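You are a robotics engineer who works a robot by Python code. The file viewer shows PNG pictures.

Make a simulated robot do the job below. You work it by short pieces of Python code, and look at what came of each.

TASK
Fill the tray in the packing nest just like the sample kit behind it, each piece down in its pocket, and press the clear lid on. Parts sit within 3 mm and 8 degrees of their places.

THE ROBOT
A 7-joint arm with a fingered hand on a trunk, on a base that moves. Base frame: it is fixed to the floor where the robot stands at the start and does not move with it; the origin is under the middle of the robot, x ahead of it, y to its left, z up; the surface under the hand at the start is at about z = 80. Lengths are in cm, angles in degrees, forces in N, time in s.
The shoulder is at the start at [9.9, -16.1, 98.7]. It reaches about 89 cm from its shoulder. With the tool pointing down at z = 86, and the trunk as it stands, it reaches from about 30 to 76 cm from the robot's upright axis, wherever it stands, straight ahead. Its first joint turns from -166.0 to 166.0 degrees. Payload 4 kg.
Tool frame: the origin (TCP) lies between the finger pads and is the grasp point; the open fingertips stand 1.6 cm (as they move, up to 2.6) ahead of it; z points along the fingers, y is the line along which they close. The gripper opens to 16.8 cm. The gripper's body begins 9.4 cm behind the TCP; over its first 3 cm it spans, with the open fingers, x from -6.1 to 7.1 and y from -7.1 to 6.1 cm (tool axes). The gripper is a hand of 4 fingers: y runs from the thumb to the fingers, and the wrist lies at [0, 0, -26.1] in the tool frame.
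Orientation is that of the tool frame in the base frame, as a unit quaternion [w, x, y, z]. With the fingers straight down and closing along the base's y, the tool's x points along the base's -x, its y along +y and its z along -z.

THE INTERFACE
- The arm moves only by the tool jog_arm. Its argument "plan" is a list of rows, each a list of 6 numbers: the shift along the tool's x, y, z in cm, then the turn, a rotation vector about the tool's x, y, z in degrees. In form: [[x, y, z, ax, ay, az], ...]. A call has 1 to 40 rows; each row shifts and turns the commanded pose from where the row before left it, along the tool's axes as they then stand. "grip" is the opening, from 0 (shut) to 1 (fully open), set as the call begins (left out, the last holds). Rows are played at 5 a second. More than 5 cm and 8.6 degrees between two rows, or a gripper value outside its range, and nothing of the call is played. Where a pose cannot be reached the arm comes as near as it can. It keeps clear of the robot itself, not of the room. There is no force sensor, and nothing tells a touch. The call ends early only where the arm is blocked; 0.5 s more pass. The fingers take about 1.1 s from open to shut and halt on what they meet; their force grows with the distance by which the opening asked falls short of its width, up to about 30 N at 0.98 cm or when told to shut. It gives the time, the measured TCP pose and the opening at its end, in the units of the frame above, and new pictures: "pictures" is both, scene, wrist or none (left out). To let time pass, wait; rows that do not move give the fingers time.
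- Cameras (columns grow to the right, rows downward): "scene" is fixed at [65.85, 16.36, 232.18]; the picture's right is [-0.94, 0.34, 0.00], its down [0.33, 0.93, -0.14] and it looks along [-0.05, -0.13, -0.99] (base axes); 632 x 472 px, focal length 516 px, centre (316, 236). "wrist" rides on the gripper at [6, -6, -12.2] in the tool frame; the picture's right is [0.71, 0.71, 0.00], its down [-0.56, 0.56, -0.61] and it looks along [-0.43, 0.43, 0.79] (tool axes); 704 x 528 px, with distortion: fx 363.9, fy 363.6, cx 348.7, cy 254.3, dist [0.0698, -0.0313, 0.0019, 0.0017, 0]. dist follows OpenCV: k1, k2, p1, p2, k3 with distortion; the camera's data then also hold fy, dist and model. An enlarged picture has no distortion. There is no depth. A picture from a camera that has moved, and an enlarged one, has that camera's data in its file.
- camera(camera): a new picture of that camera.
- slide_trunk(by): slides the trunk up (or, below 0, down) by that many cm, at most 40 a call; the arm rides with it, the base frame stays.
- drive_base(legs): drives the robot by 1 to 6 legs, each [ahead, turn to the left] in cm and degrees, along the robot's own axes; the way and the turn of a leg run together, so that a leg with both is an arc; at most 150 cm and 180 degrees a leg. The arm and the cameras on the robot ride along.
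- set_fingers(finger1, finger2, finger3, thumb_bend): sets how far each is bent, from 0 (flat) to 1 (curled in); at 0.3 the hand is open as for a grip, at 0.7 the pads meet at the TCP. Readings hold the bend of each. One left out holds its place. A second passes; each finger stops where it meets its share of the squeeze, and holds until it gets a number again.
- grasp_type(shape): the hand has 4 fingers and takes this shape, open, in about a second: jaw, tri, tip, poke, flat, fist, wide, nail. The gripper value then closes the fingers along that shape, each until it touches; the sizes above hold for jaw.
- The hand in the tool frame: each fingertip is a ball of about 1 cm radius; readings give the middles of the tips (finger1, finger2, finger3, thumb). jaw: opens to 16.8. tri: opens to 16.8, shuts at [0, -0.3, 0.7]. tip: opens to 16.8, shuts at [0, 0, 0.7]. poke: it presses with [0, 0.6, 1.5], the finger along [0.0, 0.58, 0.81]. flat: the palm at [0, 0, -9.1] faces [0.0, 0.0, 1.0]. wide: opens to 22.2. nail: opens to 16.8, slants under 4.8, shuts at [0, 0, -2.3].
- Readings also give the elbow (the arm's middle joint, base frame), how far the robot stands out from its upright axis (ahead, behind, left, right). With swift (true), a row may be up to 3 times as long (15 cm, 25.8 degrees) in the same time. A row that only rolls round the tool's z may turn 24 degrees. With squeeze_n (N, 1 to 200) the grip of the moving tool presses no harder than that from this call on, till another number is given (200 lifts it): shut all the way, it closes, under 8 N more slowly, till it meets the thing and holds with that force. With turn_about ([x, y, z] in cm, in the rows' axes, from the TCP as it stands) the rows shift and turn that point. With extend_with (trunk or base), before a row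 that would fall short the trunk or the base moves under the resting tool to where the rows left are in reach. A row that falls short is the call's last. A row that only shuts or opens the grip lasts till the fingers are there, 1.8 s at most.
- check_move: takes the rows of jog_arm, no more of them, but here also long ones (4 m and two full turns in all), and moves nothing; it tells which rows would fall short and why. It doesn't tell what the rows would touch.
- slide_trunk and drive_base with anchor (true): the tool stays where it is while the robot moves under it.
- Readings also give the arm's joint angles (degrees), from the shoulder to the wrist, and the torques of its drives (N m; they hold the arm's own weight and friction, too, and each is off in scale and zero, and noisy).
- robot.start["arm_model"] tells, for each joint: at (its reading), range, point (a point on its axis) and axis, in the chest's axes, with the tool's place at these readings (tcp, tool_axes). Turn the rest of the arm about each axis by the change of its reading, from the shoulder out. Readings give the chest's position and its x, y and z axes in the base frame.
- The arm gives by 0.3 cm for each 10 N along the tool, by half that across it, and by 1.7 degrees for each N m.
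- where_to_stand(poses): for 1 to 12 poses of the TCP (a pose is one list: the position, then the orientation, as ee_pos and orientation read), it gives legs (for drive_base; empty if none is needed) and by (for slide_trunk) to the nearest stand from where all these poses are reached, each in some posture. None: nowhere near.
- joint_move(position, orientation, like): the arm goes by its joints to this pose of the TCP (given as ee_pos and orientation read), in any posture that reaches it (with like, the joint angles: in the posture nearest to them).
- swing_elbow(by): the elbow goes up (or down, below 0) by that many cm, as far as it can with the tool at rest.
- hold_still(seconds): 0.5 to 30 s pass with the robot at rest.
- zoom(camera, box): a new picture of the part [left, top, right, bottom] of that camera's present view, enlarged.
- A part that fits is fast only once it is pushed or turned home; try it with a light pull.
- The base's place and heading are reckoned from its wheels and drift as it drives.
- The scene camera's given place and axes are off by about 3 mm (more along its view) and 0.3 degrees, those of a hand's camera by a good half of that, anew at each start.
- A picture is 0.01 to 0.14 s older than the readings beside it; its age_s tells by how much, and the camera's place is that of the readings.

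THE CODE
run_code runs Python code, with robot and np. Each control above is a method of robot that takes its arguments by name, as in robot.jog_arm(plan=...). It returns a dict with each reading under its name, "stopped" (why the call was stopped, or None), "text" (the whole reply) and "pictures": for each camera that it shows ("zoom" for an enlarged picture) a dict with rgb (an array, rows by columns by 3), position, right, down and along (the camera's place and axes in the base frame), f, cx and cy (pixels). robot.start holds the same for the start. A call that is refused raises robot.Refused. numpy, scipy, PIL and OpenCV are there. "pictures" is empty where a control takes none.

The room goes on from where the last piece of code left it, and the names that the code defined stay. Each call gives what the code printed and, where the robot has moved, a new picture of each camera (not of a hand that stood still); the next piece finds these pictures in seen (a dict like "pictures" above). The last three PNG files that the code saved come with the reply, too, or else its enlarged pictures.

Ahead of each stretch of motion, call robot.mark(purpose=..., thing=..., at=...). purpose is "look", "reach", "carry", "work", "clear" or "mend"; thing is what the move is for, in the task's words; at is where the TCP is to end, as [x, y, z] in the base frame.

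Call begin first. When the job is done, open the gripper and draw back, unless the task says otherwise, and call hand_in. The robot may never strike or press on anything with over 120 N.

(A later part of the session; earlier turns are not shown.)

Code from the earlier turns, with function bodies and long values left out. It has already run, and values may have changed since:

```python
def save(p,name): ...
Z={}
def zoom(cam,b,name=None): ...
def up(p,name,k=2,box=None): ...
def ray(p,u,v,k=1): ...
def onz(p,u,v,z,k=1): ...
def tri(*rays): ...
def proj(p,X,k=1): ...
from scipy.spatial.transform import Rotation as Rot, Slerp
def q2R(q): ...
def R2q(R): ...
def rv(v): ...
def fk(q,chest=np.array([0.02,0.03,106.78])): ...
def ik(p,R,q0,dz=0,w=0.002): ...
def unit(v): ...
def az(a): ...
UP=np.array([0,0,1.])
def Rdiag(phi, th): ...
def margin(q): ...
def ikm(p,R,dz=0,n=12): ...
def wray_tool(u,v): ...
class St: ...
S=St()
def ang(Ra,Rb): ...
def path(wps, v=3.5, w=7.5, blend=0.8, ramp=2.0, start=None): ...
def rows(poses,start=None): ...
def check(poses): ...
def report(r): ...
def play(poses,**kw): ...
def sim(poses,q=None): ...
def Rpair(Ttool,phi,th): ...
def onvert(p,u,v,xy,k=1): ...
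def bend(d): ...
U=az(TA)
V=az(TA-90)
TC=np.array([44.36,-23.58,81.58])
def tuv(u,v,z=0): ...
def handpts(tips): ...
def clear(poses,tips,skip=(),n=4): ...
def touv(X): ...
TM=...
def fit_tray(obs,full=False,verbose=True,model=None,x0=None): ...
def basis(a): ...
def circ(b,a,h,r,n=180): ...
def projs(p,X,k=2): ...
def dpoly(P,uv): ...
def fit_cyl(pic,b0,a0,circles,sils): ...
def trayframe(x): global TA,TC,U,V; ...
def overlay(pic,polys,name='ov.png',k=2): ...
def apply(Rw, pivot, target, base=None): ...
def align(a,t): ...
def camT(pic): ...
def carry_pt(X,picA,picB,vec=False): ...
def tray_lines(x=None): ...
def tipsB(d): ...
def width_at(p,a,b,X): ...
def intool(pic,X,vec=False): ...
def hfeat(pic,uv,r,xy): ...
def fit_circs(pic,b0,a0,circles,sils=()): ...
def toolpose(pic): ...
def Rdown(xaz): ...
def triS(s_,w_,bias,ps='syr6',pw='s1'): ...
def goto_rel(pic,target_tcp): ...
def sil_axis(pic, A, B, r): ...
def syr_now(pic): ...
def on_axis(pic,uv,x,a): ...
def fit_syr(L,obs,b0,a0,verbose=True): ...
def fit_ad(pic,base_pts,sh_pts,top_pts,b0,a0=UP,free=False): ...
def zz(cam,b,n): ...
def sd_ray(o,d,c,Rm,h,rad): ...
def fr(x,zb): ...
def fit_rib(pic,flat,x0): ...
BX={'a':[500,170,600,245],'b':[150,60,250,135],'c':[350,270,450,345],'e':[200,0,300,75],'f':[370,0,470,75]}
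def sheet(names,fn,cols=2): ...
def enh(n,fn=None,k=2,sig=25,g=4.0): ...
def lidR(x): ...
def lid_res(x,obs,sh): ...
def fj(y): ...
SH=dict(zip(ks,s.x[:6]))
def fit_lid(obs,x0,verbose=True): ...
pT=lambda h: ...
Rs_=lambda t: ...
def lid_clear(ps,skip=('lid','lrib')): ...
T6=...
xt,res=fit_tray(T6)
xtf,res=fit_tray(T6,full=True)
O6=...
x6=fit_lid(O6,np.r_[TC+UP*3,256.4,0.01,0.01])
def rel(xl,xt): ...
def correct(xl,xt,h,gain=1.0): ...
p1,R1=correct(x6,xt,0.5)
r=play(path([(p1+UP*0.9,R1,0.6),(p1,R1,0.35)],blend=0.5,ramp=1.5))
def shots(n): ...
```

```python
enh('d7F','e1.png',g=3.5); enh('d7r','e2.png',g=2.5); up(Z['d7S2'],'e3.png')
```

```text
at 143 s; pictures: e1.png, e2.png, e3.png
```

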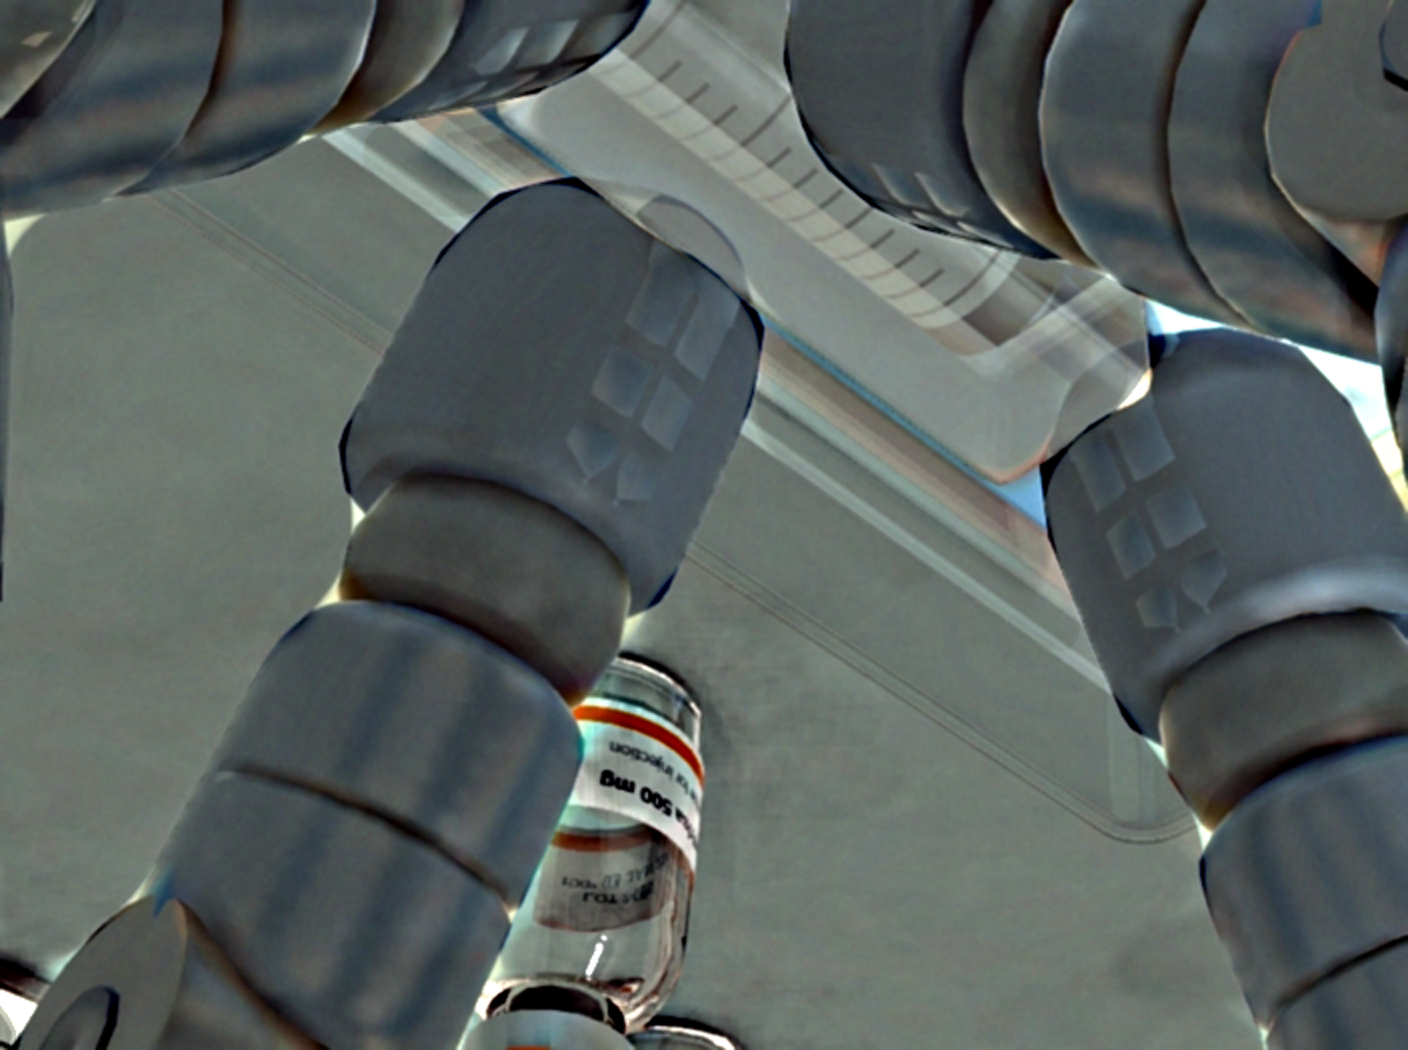

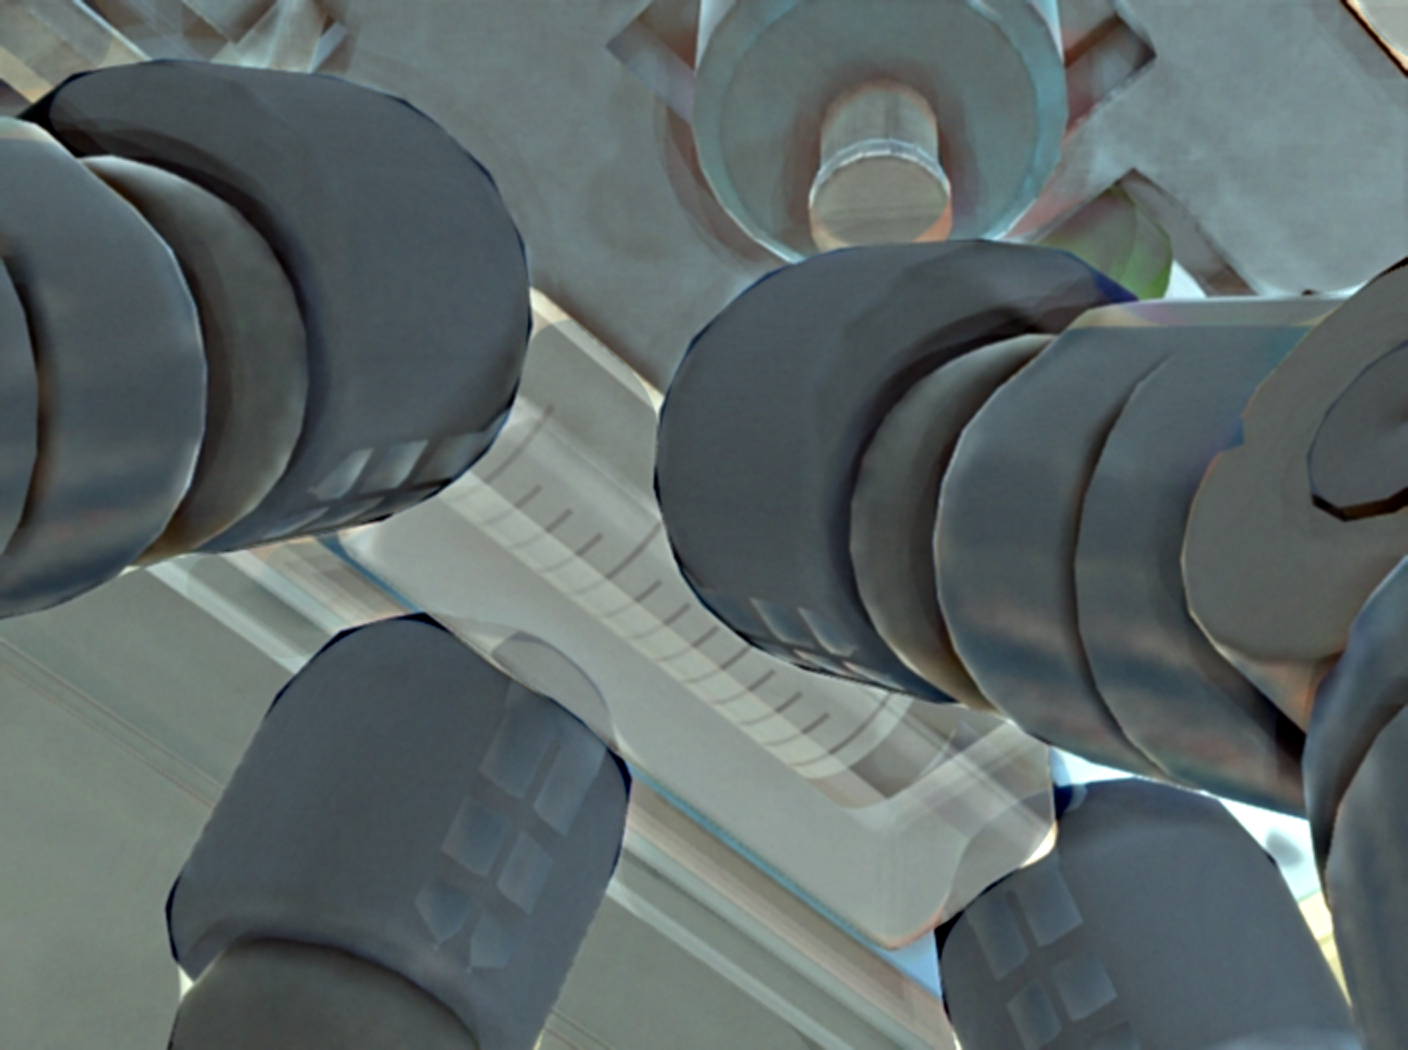

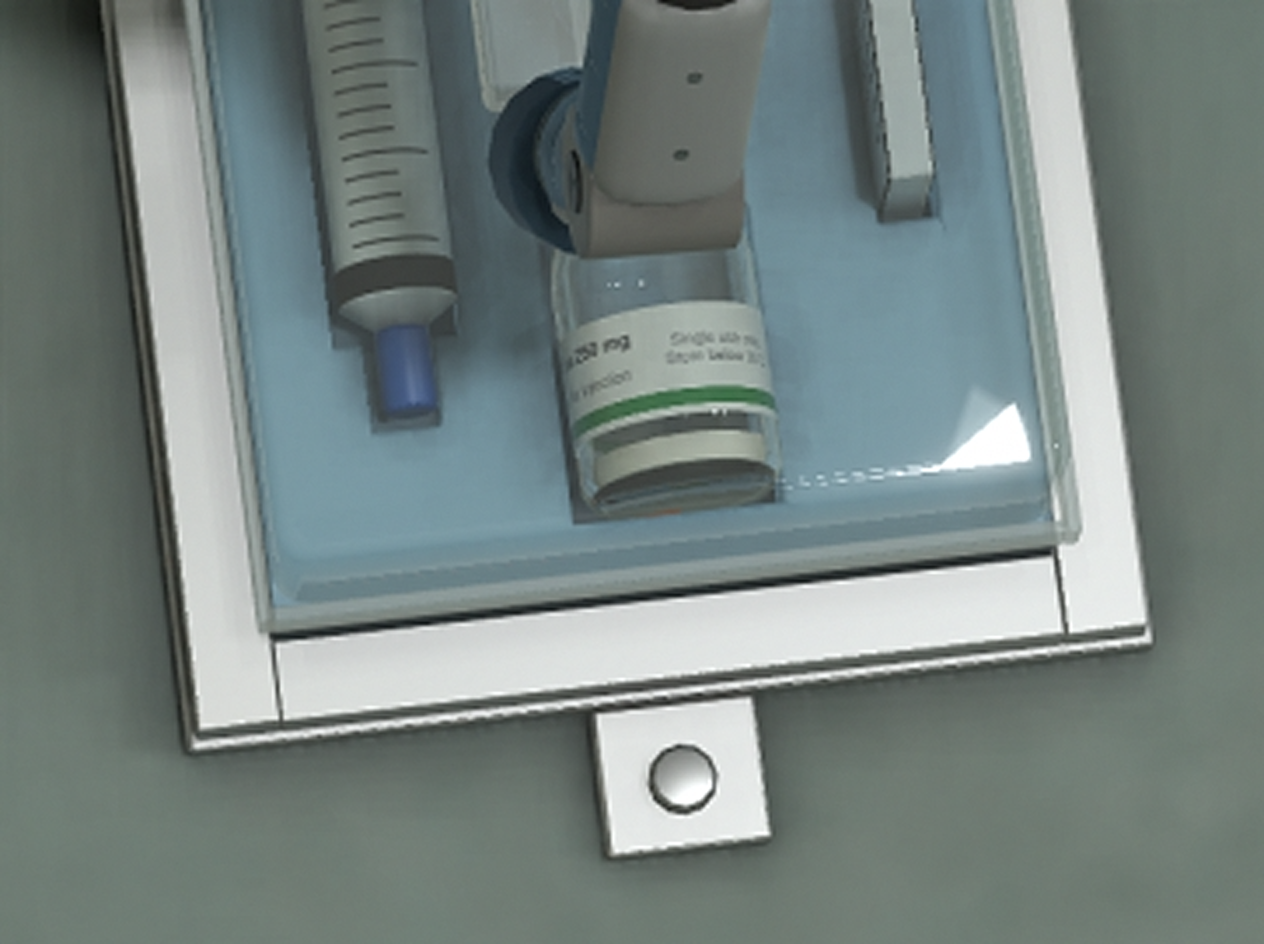

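```python
T7=[('d7L',{'tlt':(321,857),'br':(1094,87),'bl':(855,412)}),('d7m',{'br':(42,81),'l2':(764,226),'l3':(1346,941),'a2':(660,645),'a3':(891,889),'a1':(407,884),'g_nr':(872,991)}),('d7a',{'trb':(813,444)})]
xt,res=fit_tray(T7); print(res.round(1)); xtf,res=fit_tray(T7,full=True)
O7=[(p.replace('d6','d7'),n,q) for p,n,q in O6]
x7=fit_lid(O7,np.r_[TC+UP*0.5,256.4,0.01,0.01])
rel(x7,xt); rel(x7,xtf)
print(S.r['joint torques'])
```

```text
fit [ 44.21 -23.43  81.82  76.51] rms 2.63 max 5.3
[ 5.3  3.1 -2.   0.6  0.6  1.3 -2.1 -0.4  3.1 -2.3  3.9 -1.8 -1.8 -3.8  0.1 -1.1 -3.5 -3.4 -1.7 -2.  -1.1  4.5]
fit [ 44.2  -23.43  81.83  76.45  -0.21   0.05] rms 2.45 max 4.9
lid [ 44.18 -23.48  82.33 256.49   0.09  -0.47] res [-0.01 -0.01 -0.01 -0.01  0.01  0.   -0.02 -0.05  0.02  0.04 -0.01  0.02 -0.03  0.01 -0.03 -0.03  0.01 -0.    0.01  0.02  0.   -0.   -0.02 -0.02]
lid centre (u,v,z) [-0.06 -0.02  0.51] yaw -0.01 normal [-0.   -0.01  1.  ]
 corners [[-8.84, 5.84, 0.53], [8.71, 5.84, 0.59], [8.72, -5.87, 0.5], [-8.84, -5.88, 0.44]]
lid centre (u,v,z) [-0.06 -0.01  0.5 ] yaw 0.04 normal [-0.01 -0.01  1.  ]
 corners [[-8.84, 5.86, 0.48], [8.72, 5.84, 0.6], [8.71, -5.87, 0.52], [-8.85, -5.86, 0.39]]
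[-0.18, -0.45, -11.0, -5.75, -0.01, -0.32, -0.03]
at 143 s; pictures: none, as the robot has not moved
```

```python
trayframe(xt)
p1=S.p+U*0.05+V*0.01
z_free=np.array(S.r['ee_pos'])[2]-S.p[2]; p_hover=S.p.copy()
r=play(path([(p1-UP*0.25,S.R,0.25),(p1-UP*1.1,S.R,0.25)],blend=0.3,ramp=1.0)); print(r['bend'],r['joint torques'])
shots('d8')
enh('d8L','e1.png',g=2.5); enh('d8m','e2.png',g=2.5); enh('d8a','e3.png',g=2.5)
```

```text
t 144.2 stopped None pos [ 44.81 -24.22  86.36] err [0.17 0.15 0.12] rot err [-0.15 -0.3  -0.19] gap 1.35 fingers
 tips [[1.23, -0.04, 0.71], [-0.02, 3.75, 1.09], [-1.88, -0.02, 1.13], [-0.01, -2.65, 0.66]] q [82.4, -68.1, 19.6, 116.6, -3.2, 37.6, -88.5] chest z 107.16
[0.69, 0.56, 0.64, 0.62] [-0.38, -0.35, -10.2, -5.57, 0.06, -0.57, -0.07]
at 144 s; pictures: scene, wrist, e1.png, e2.png, e3.png
```

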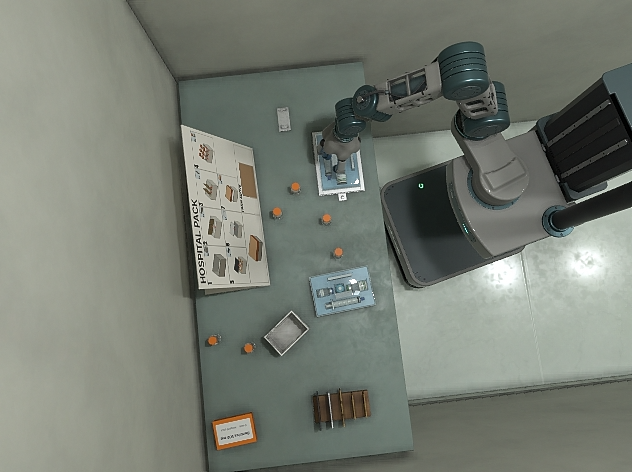

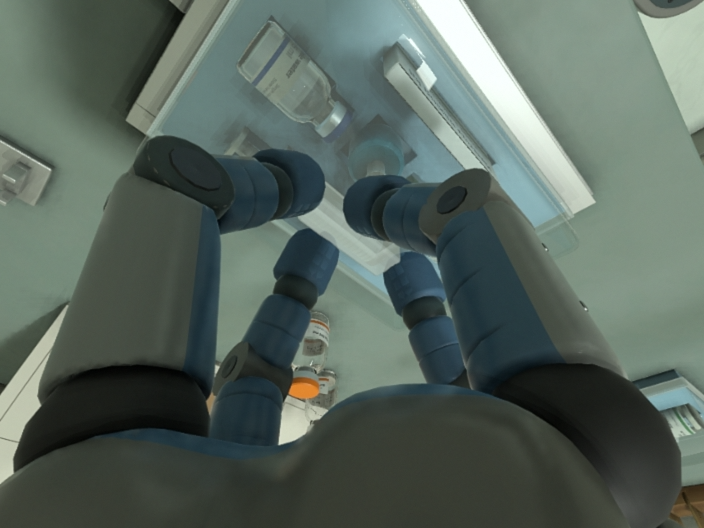

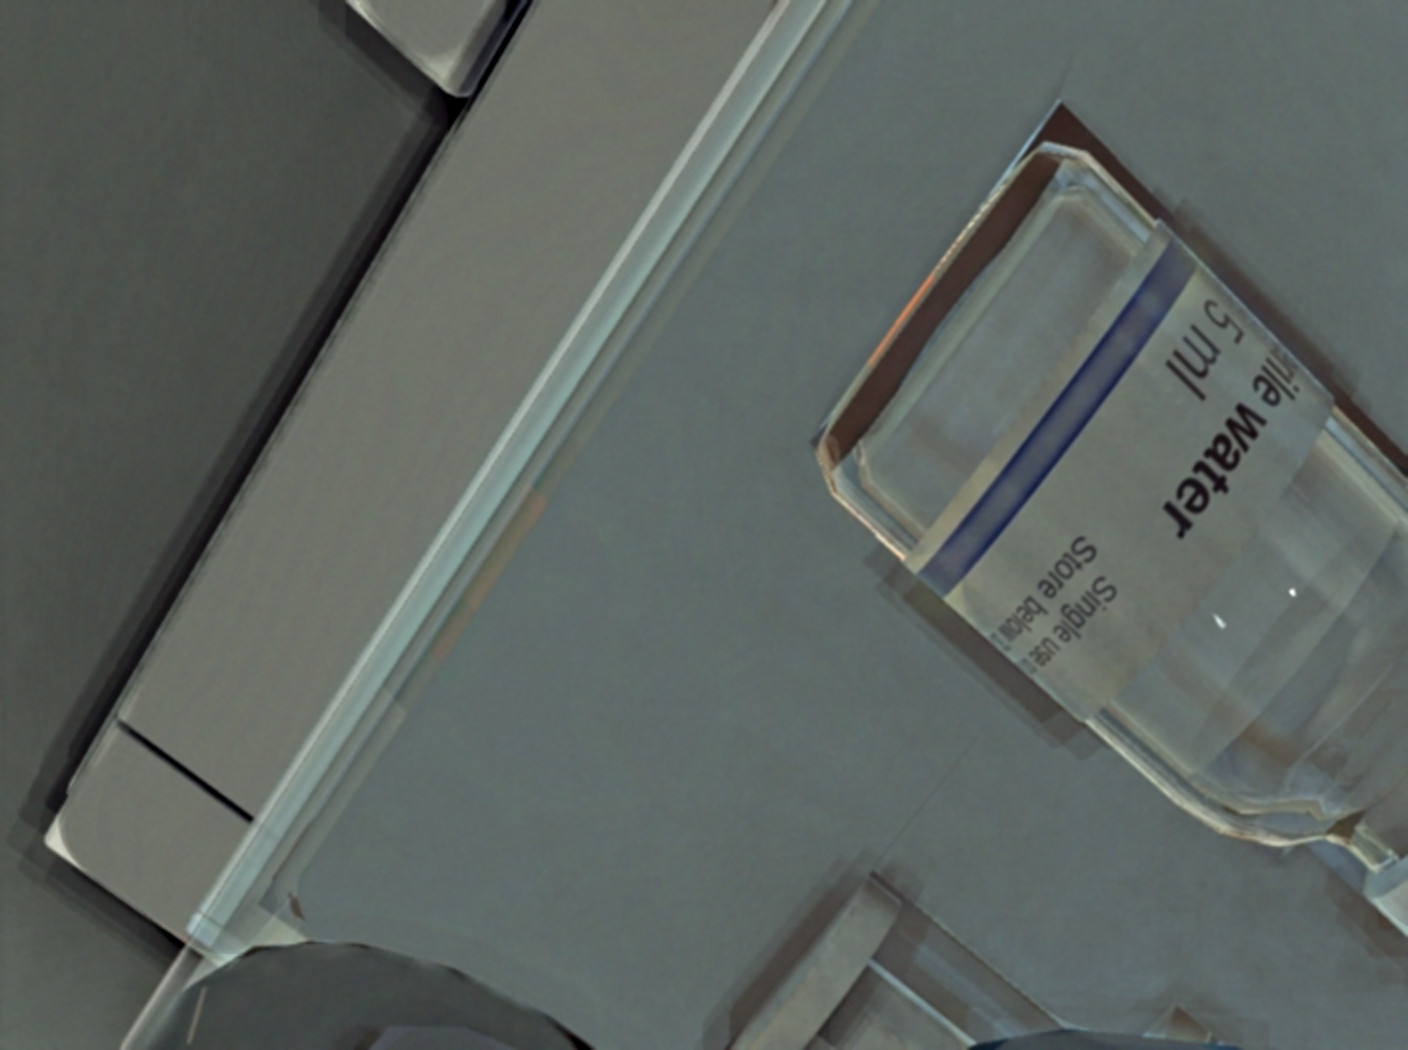

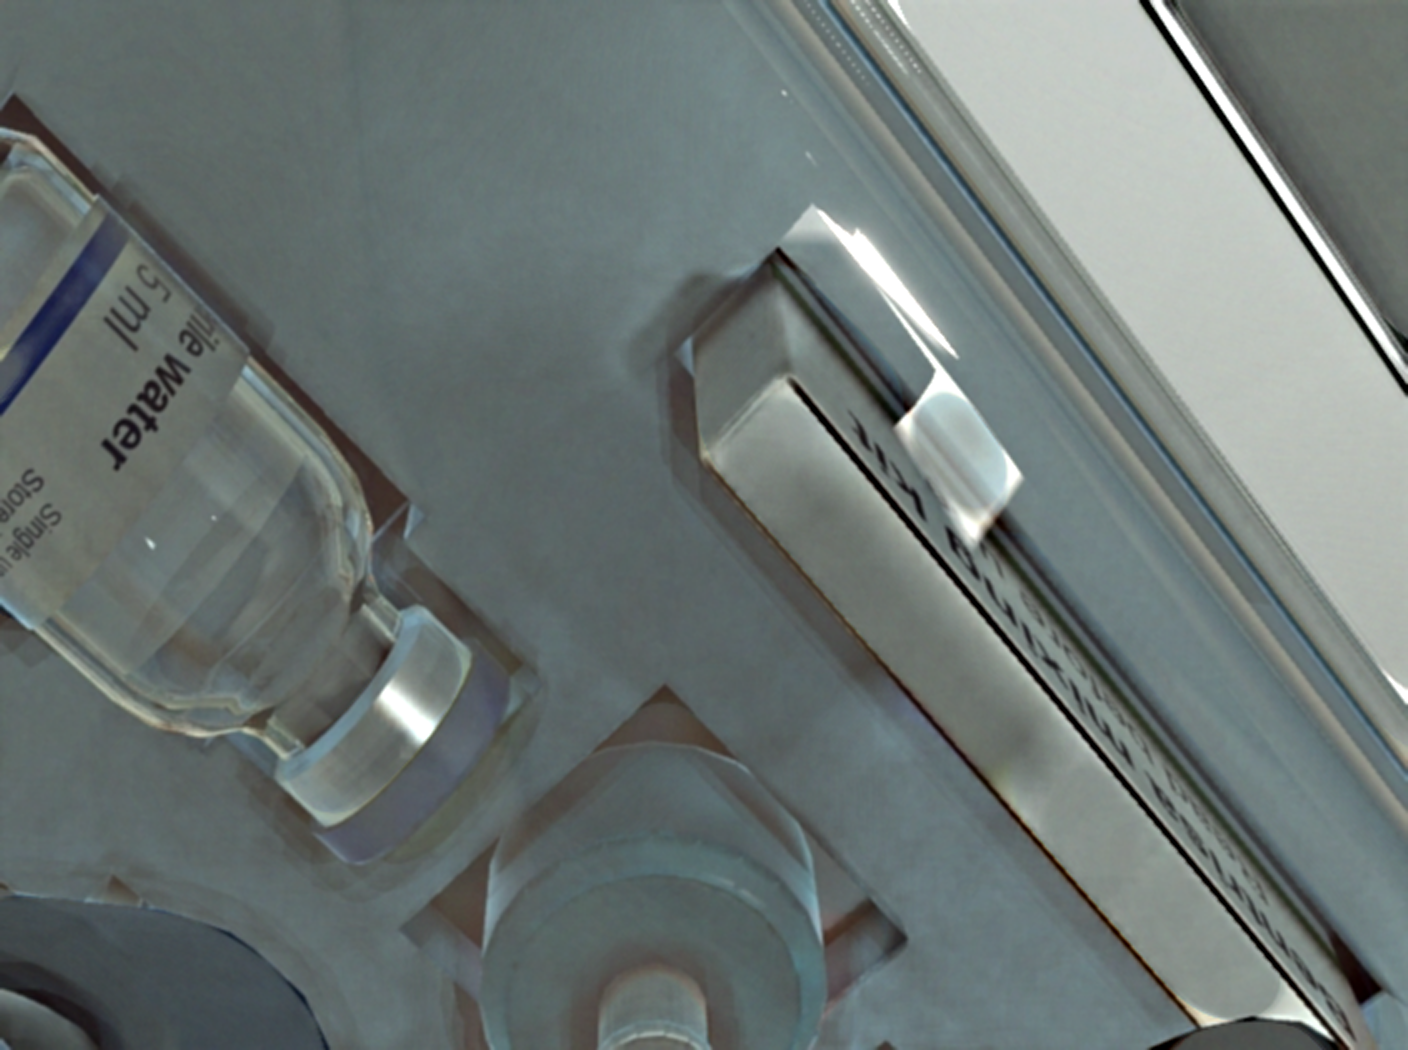

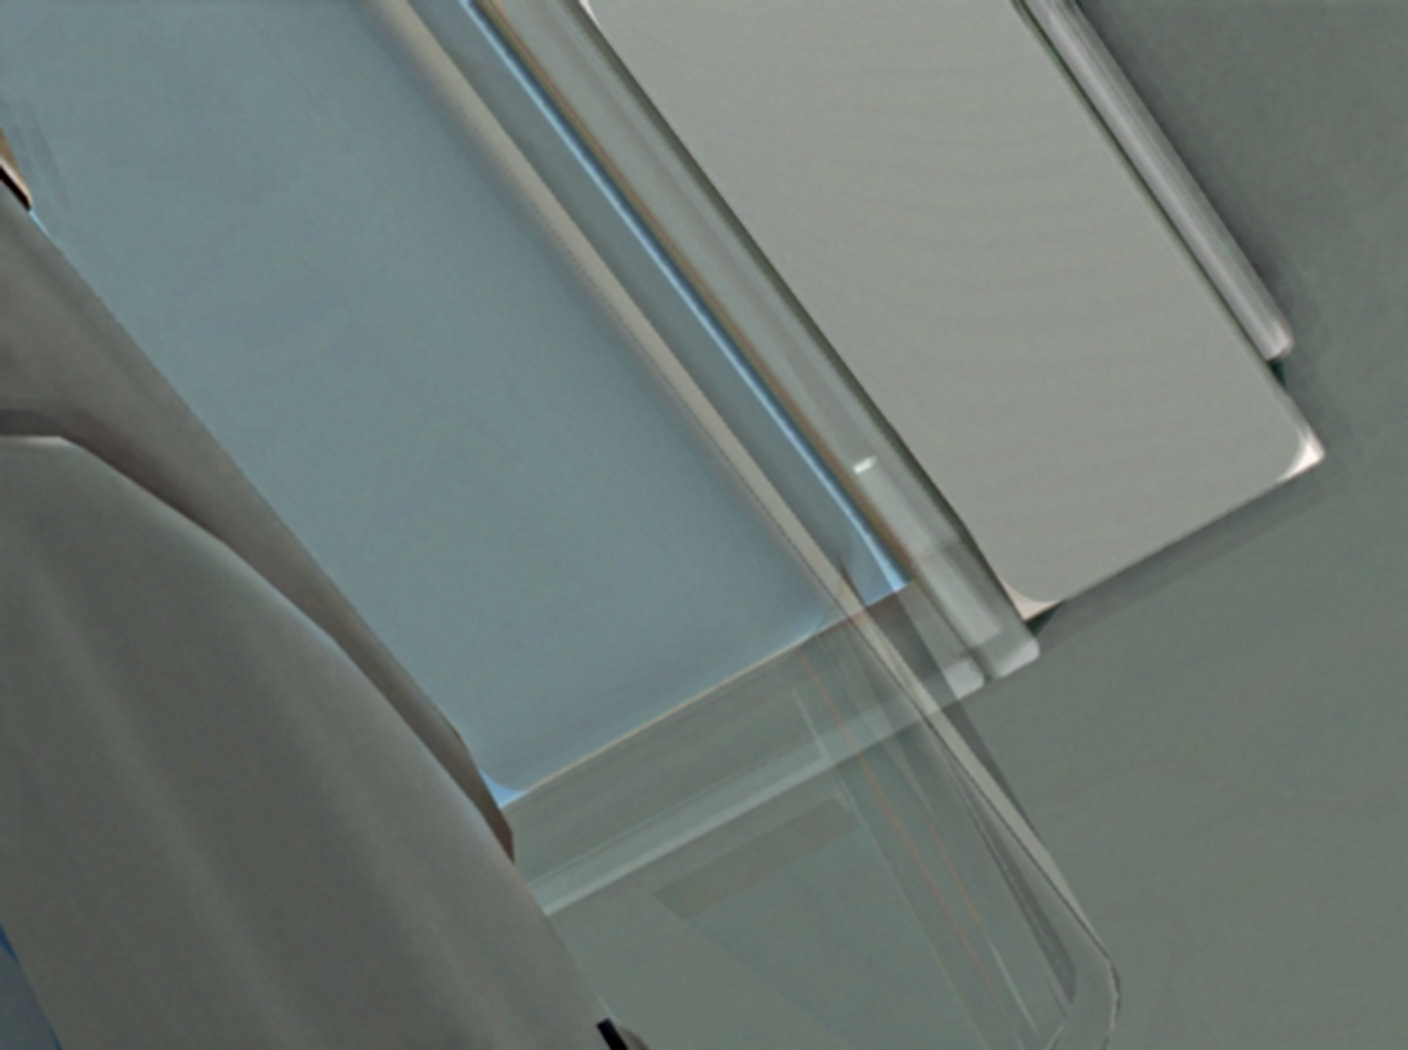

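```python
enh('d8F','e1.png',g=3.5); enh('d8r','e2.png',g=2.5); up(Z['d8S2'],'e3.png')
```

```text
at 144 s; pictures: e1.png, e2.png, e3.png
```

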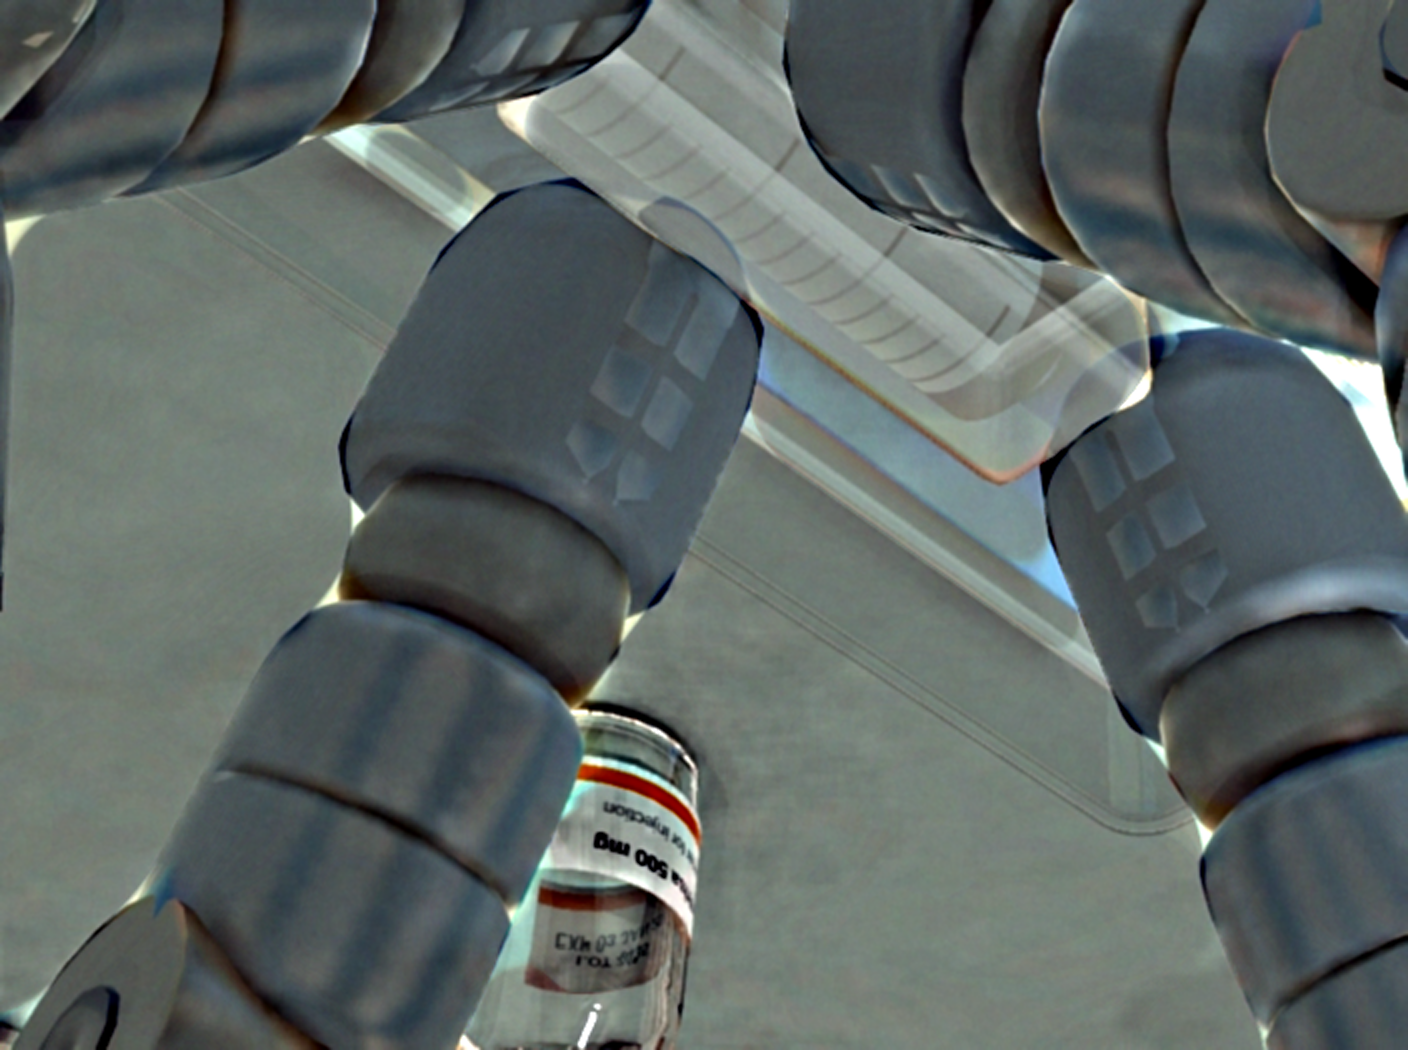

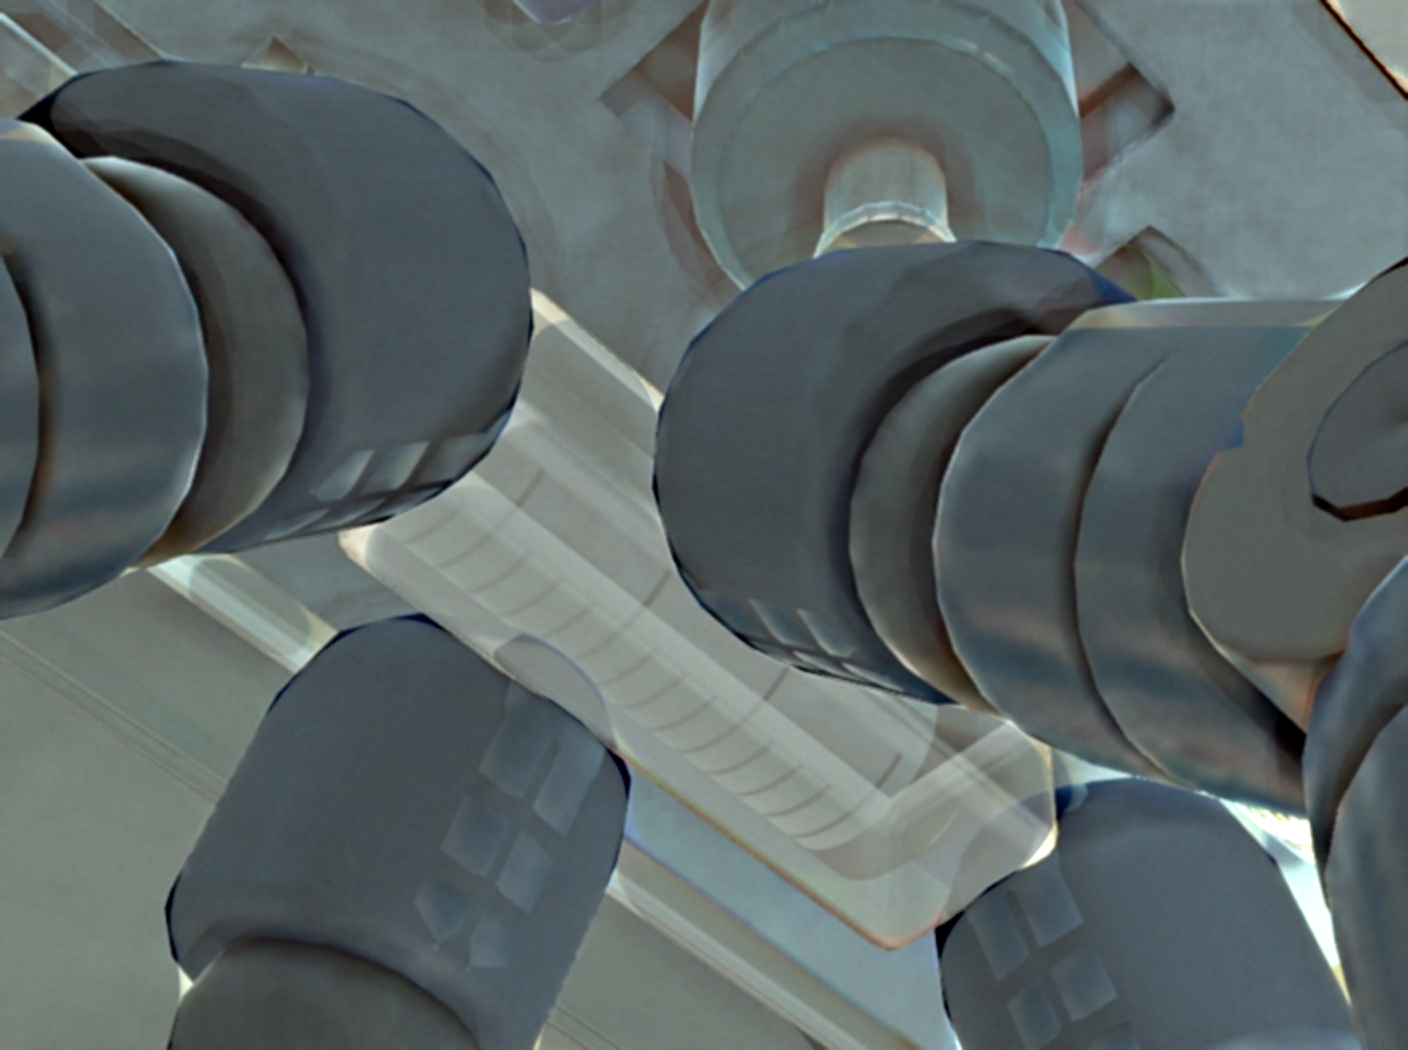

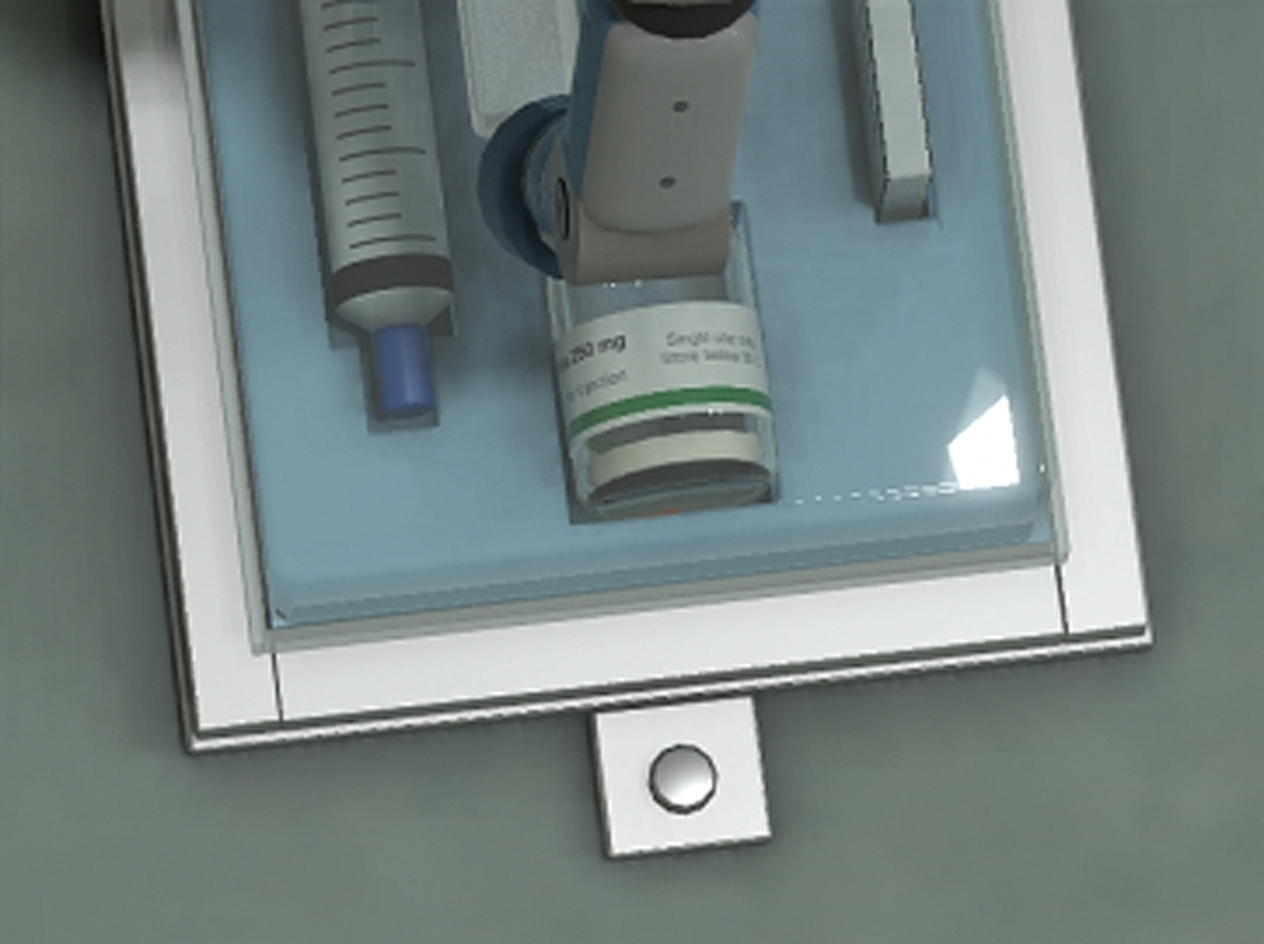

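```python
T8=[('d8L',{'tlt':(259,905),'br':(1061,101),'bl':(812,440)}),('d8m',{'br':(14,94),'l2':(778,248),'l3':(1381,990),'a2':(665,684),'a3':(908,938),'a1':(399,930)}),('d8a',{'trb':(922,577)})]
xt,res=fit_tray(T8); print(res.round(1)); xtf,res=fit_tray(T8,full=True)
O8=[('d8L','cL',(184,934)),('d8L','sL',(775,0)),('d8L','sL',(478,470)),('d8a','cR',(1043,652)),('d8a','sN',(581,0)),('d8m','sN',(888,0)),('d8F','sF',(325,138)),('d8F','sF',(455,231)),('d8F','sF',(743,430)),('d8F','sF',(1110,690)),('d8F','dF',(158,195)),('d8F','dF',(385,349)),('d8F','dF',(692,549)),('d8F','dF',(1090,814))]+[('d8r','rib',p) for p in [(560,304),(650,382),(338,537),(368,570),(750,851),(893,950),(1057,830),(1052,770)]]
x8=fit_lid(O8,np.r_[TC-UP*0.5,256.4,0.01,0.01])
rel(x8,xt); rel(x8,xtf)
# the sample, as seen in d1: tray model + lid model
TMs=dict(TM); TMs['bot1']=(8.51,5.62,-1.7); 
K=[('d1s',{'s3':(513,501),'s5':(679,539)}),('d1t',{'s1':(648,400),'bl':(583,742)})]
print([ (n,touv(np.zeros(3))*0) for n in []])
xk,res=fit_tray([('d1s',{'s3':(513,501),'s5':(679,539)}),('d1t',{'s1':(648,400),'bl':(583,742)}),('d1l',{'a4':(750,195),'g_nl':(697,143)})],x0=[56.4,13.6,81.5,171.6]); print(res.round(1))
Uk,Vk=az(xk[3]),az(xk[3]-90)
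for pic,su,pts in (('d1s',1,[(261,154),(215,213)]),('d1t',-1,[(1100,388),(1100,470)])):
    X=xk[:3]+Uk*su*SH['A']+Vk*SH['B']
    for p in pts:
        o,d=ray(Z[pic],*p,2); t=((X-o)@Vk)/(d@Vk); Q=o+t*d-xk[:3]; print(pic,p,'u',round(Q@Uk,2),'z',round(Q[2],2))
```

```text
fit [ 44.2  -23.39  81.66  76.39] rms 2.38 max 4.4
[ 2.7  2.2 -1.   0.8  0.6  3.5 -1.9 -1.1  2.9 -3.1  4.4 -0.7 -0.8 -3.6 -1.3 -2.3 -2.  -2.6 -1.9  3.1]
fit [ 44.19 -23.39  81.66  76.37  -0.1    0.09] rms 2.35 max 4.8
lid [ 44.23 -23.41  81.22 256.53   0.19   0.1 ] res [-0.   -0.02 -0.01 -0.01  0.01 -0.02 -0.04 -0.05  0.04  0.05  0.02  0.03 -0.05 -0.02 -0.05 -0.04 -0.   -0.01  0.01  0.01  0.   -0.   -0.03 -0.03]
lid centre (u,v,z) [-0.01  0.04 -0.44] yaw 0.14 normal [-0.  0.  1.]
 corners [[-8.78, 5.92, -0.48], [8.78, 5.87, -0.43], [8.75, -5.84, -0.4], [-8.81, -5.8, -0.45]]
lid centre (u,v,z) [-0.01  0.04 -0.44] yaw 0.16 normal [-0.01  0.    1.  ]
 corners [[-8.77, 5.92, -0.49], [8.78, 5.87, -0.41], [8.75, -5.84, -0.39], [-8.81, -5.79, -0.47]]
[]
fit [ 56.33  13.59  81.45 171.22] rms 1.86 max 3.0
[-0.2 -0.8 -2.9 -1.5 -0.8  1.6 -1.  -0.5  3.  -2.1  1.9  2.9]
d1s (261, 154) u 8.74 z -0.41
d1s (215, 213) u 8.75 z 0.42
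d1t (1100, 388) u -8.76 z -0.48
d1t (1100, 470) u -8.75 z 0.3
at 144 s; pictures: none, as the robot has not moved
```

```python
p_seat=S.p.copy(); tq0=np.array(S.r['joint torques'])
robot.mark(purpose='work',thing='clear lid',at=[float(x) for x in S.p-UP*0.2])
ps=path([(S.p-UP*1.1,S.R)],v=0.25,ramp=1.0); ps=ps+[ps[-1]]
r=play(ps); print(r['bend'],r['joint torques'],np.array(r['joint torques'])-tq0)
shots('d9')
enh('d9L','e1.png',g=2.5); enh('d9m','e2.png',g=2.5); enh('d9a','e3.png',g=2.5)
```

```text
t 146.1 stopped None pos [ 44.87 -24.2   86.32] err [0.23 0.17 1.18] rot err [ 0.27 -0.69 -0.28] gap 1.44 fingers
 tips [[1.23, -0.04, 0.71], [-0.02, 3.75, 1.09], [-1.88, -0.02, 1.13], [0.0, -2.69, 0.69]] q [82.5, -67.6, 20.1, 116.6, -3.9, 37.1, -88.5] chest z 107.01
[0.69, 0.56, 0.64, 0.61] [-0.9, -0.38, -2.32, -1.18, 0.16, -0.97, -0.13] [-0.52 -0.03  7.88  4.39  0.1  -0.4  -0.06]
at 146 s; pictures: scene, wrist, e1.png, e2.png, e3.png
```

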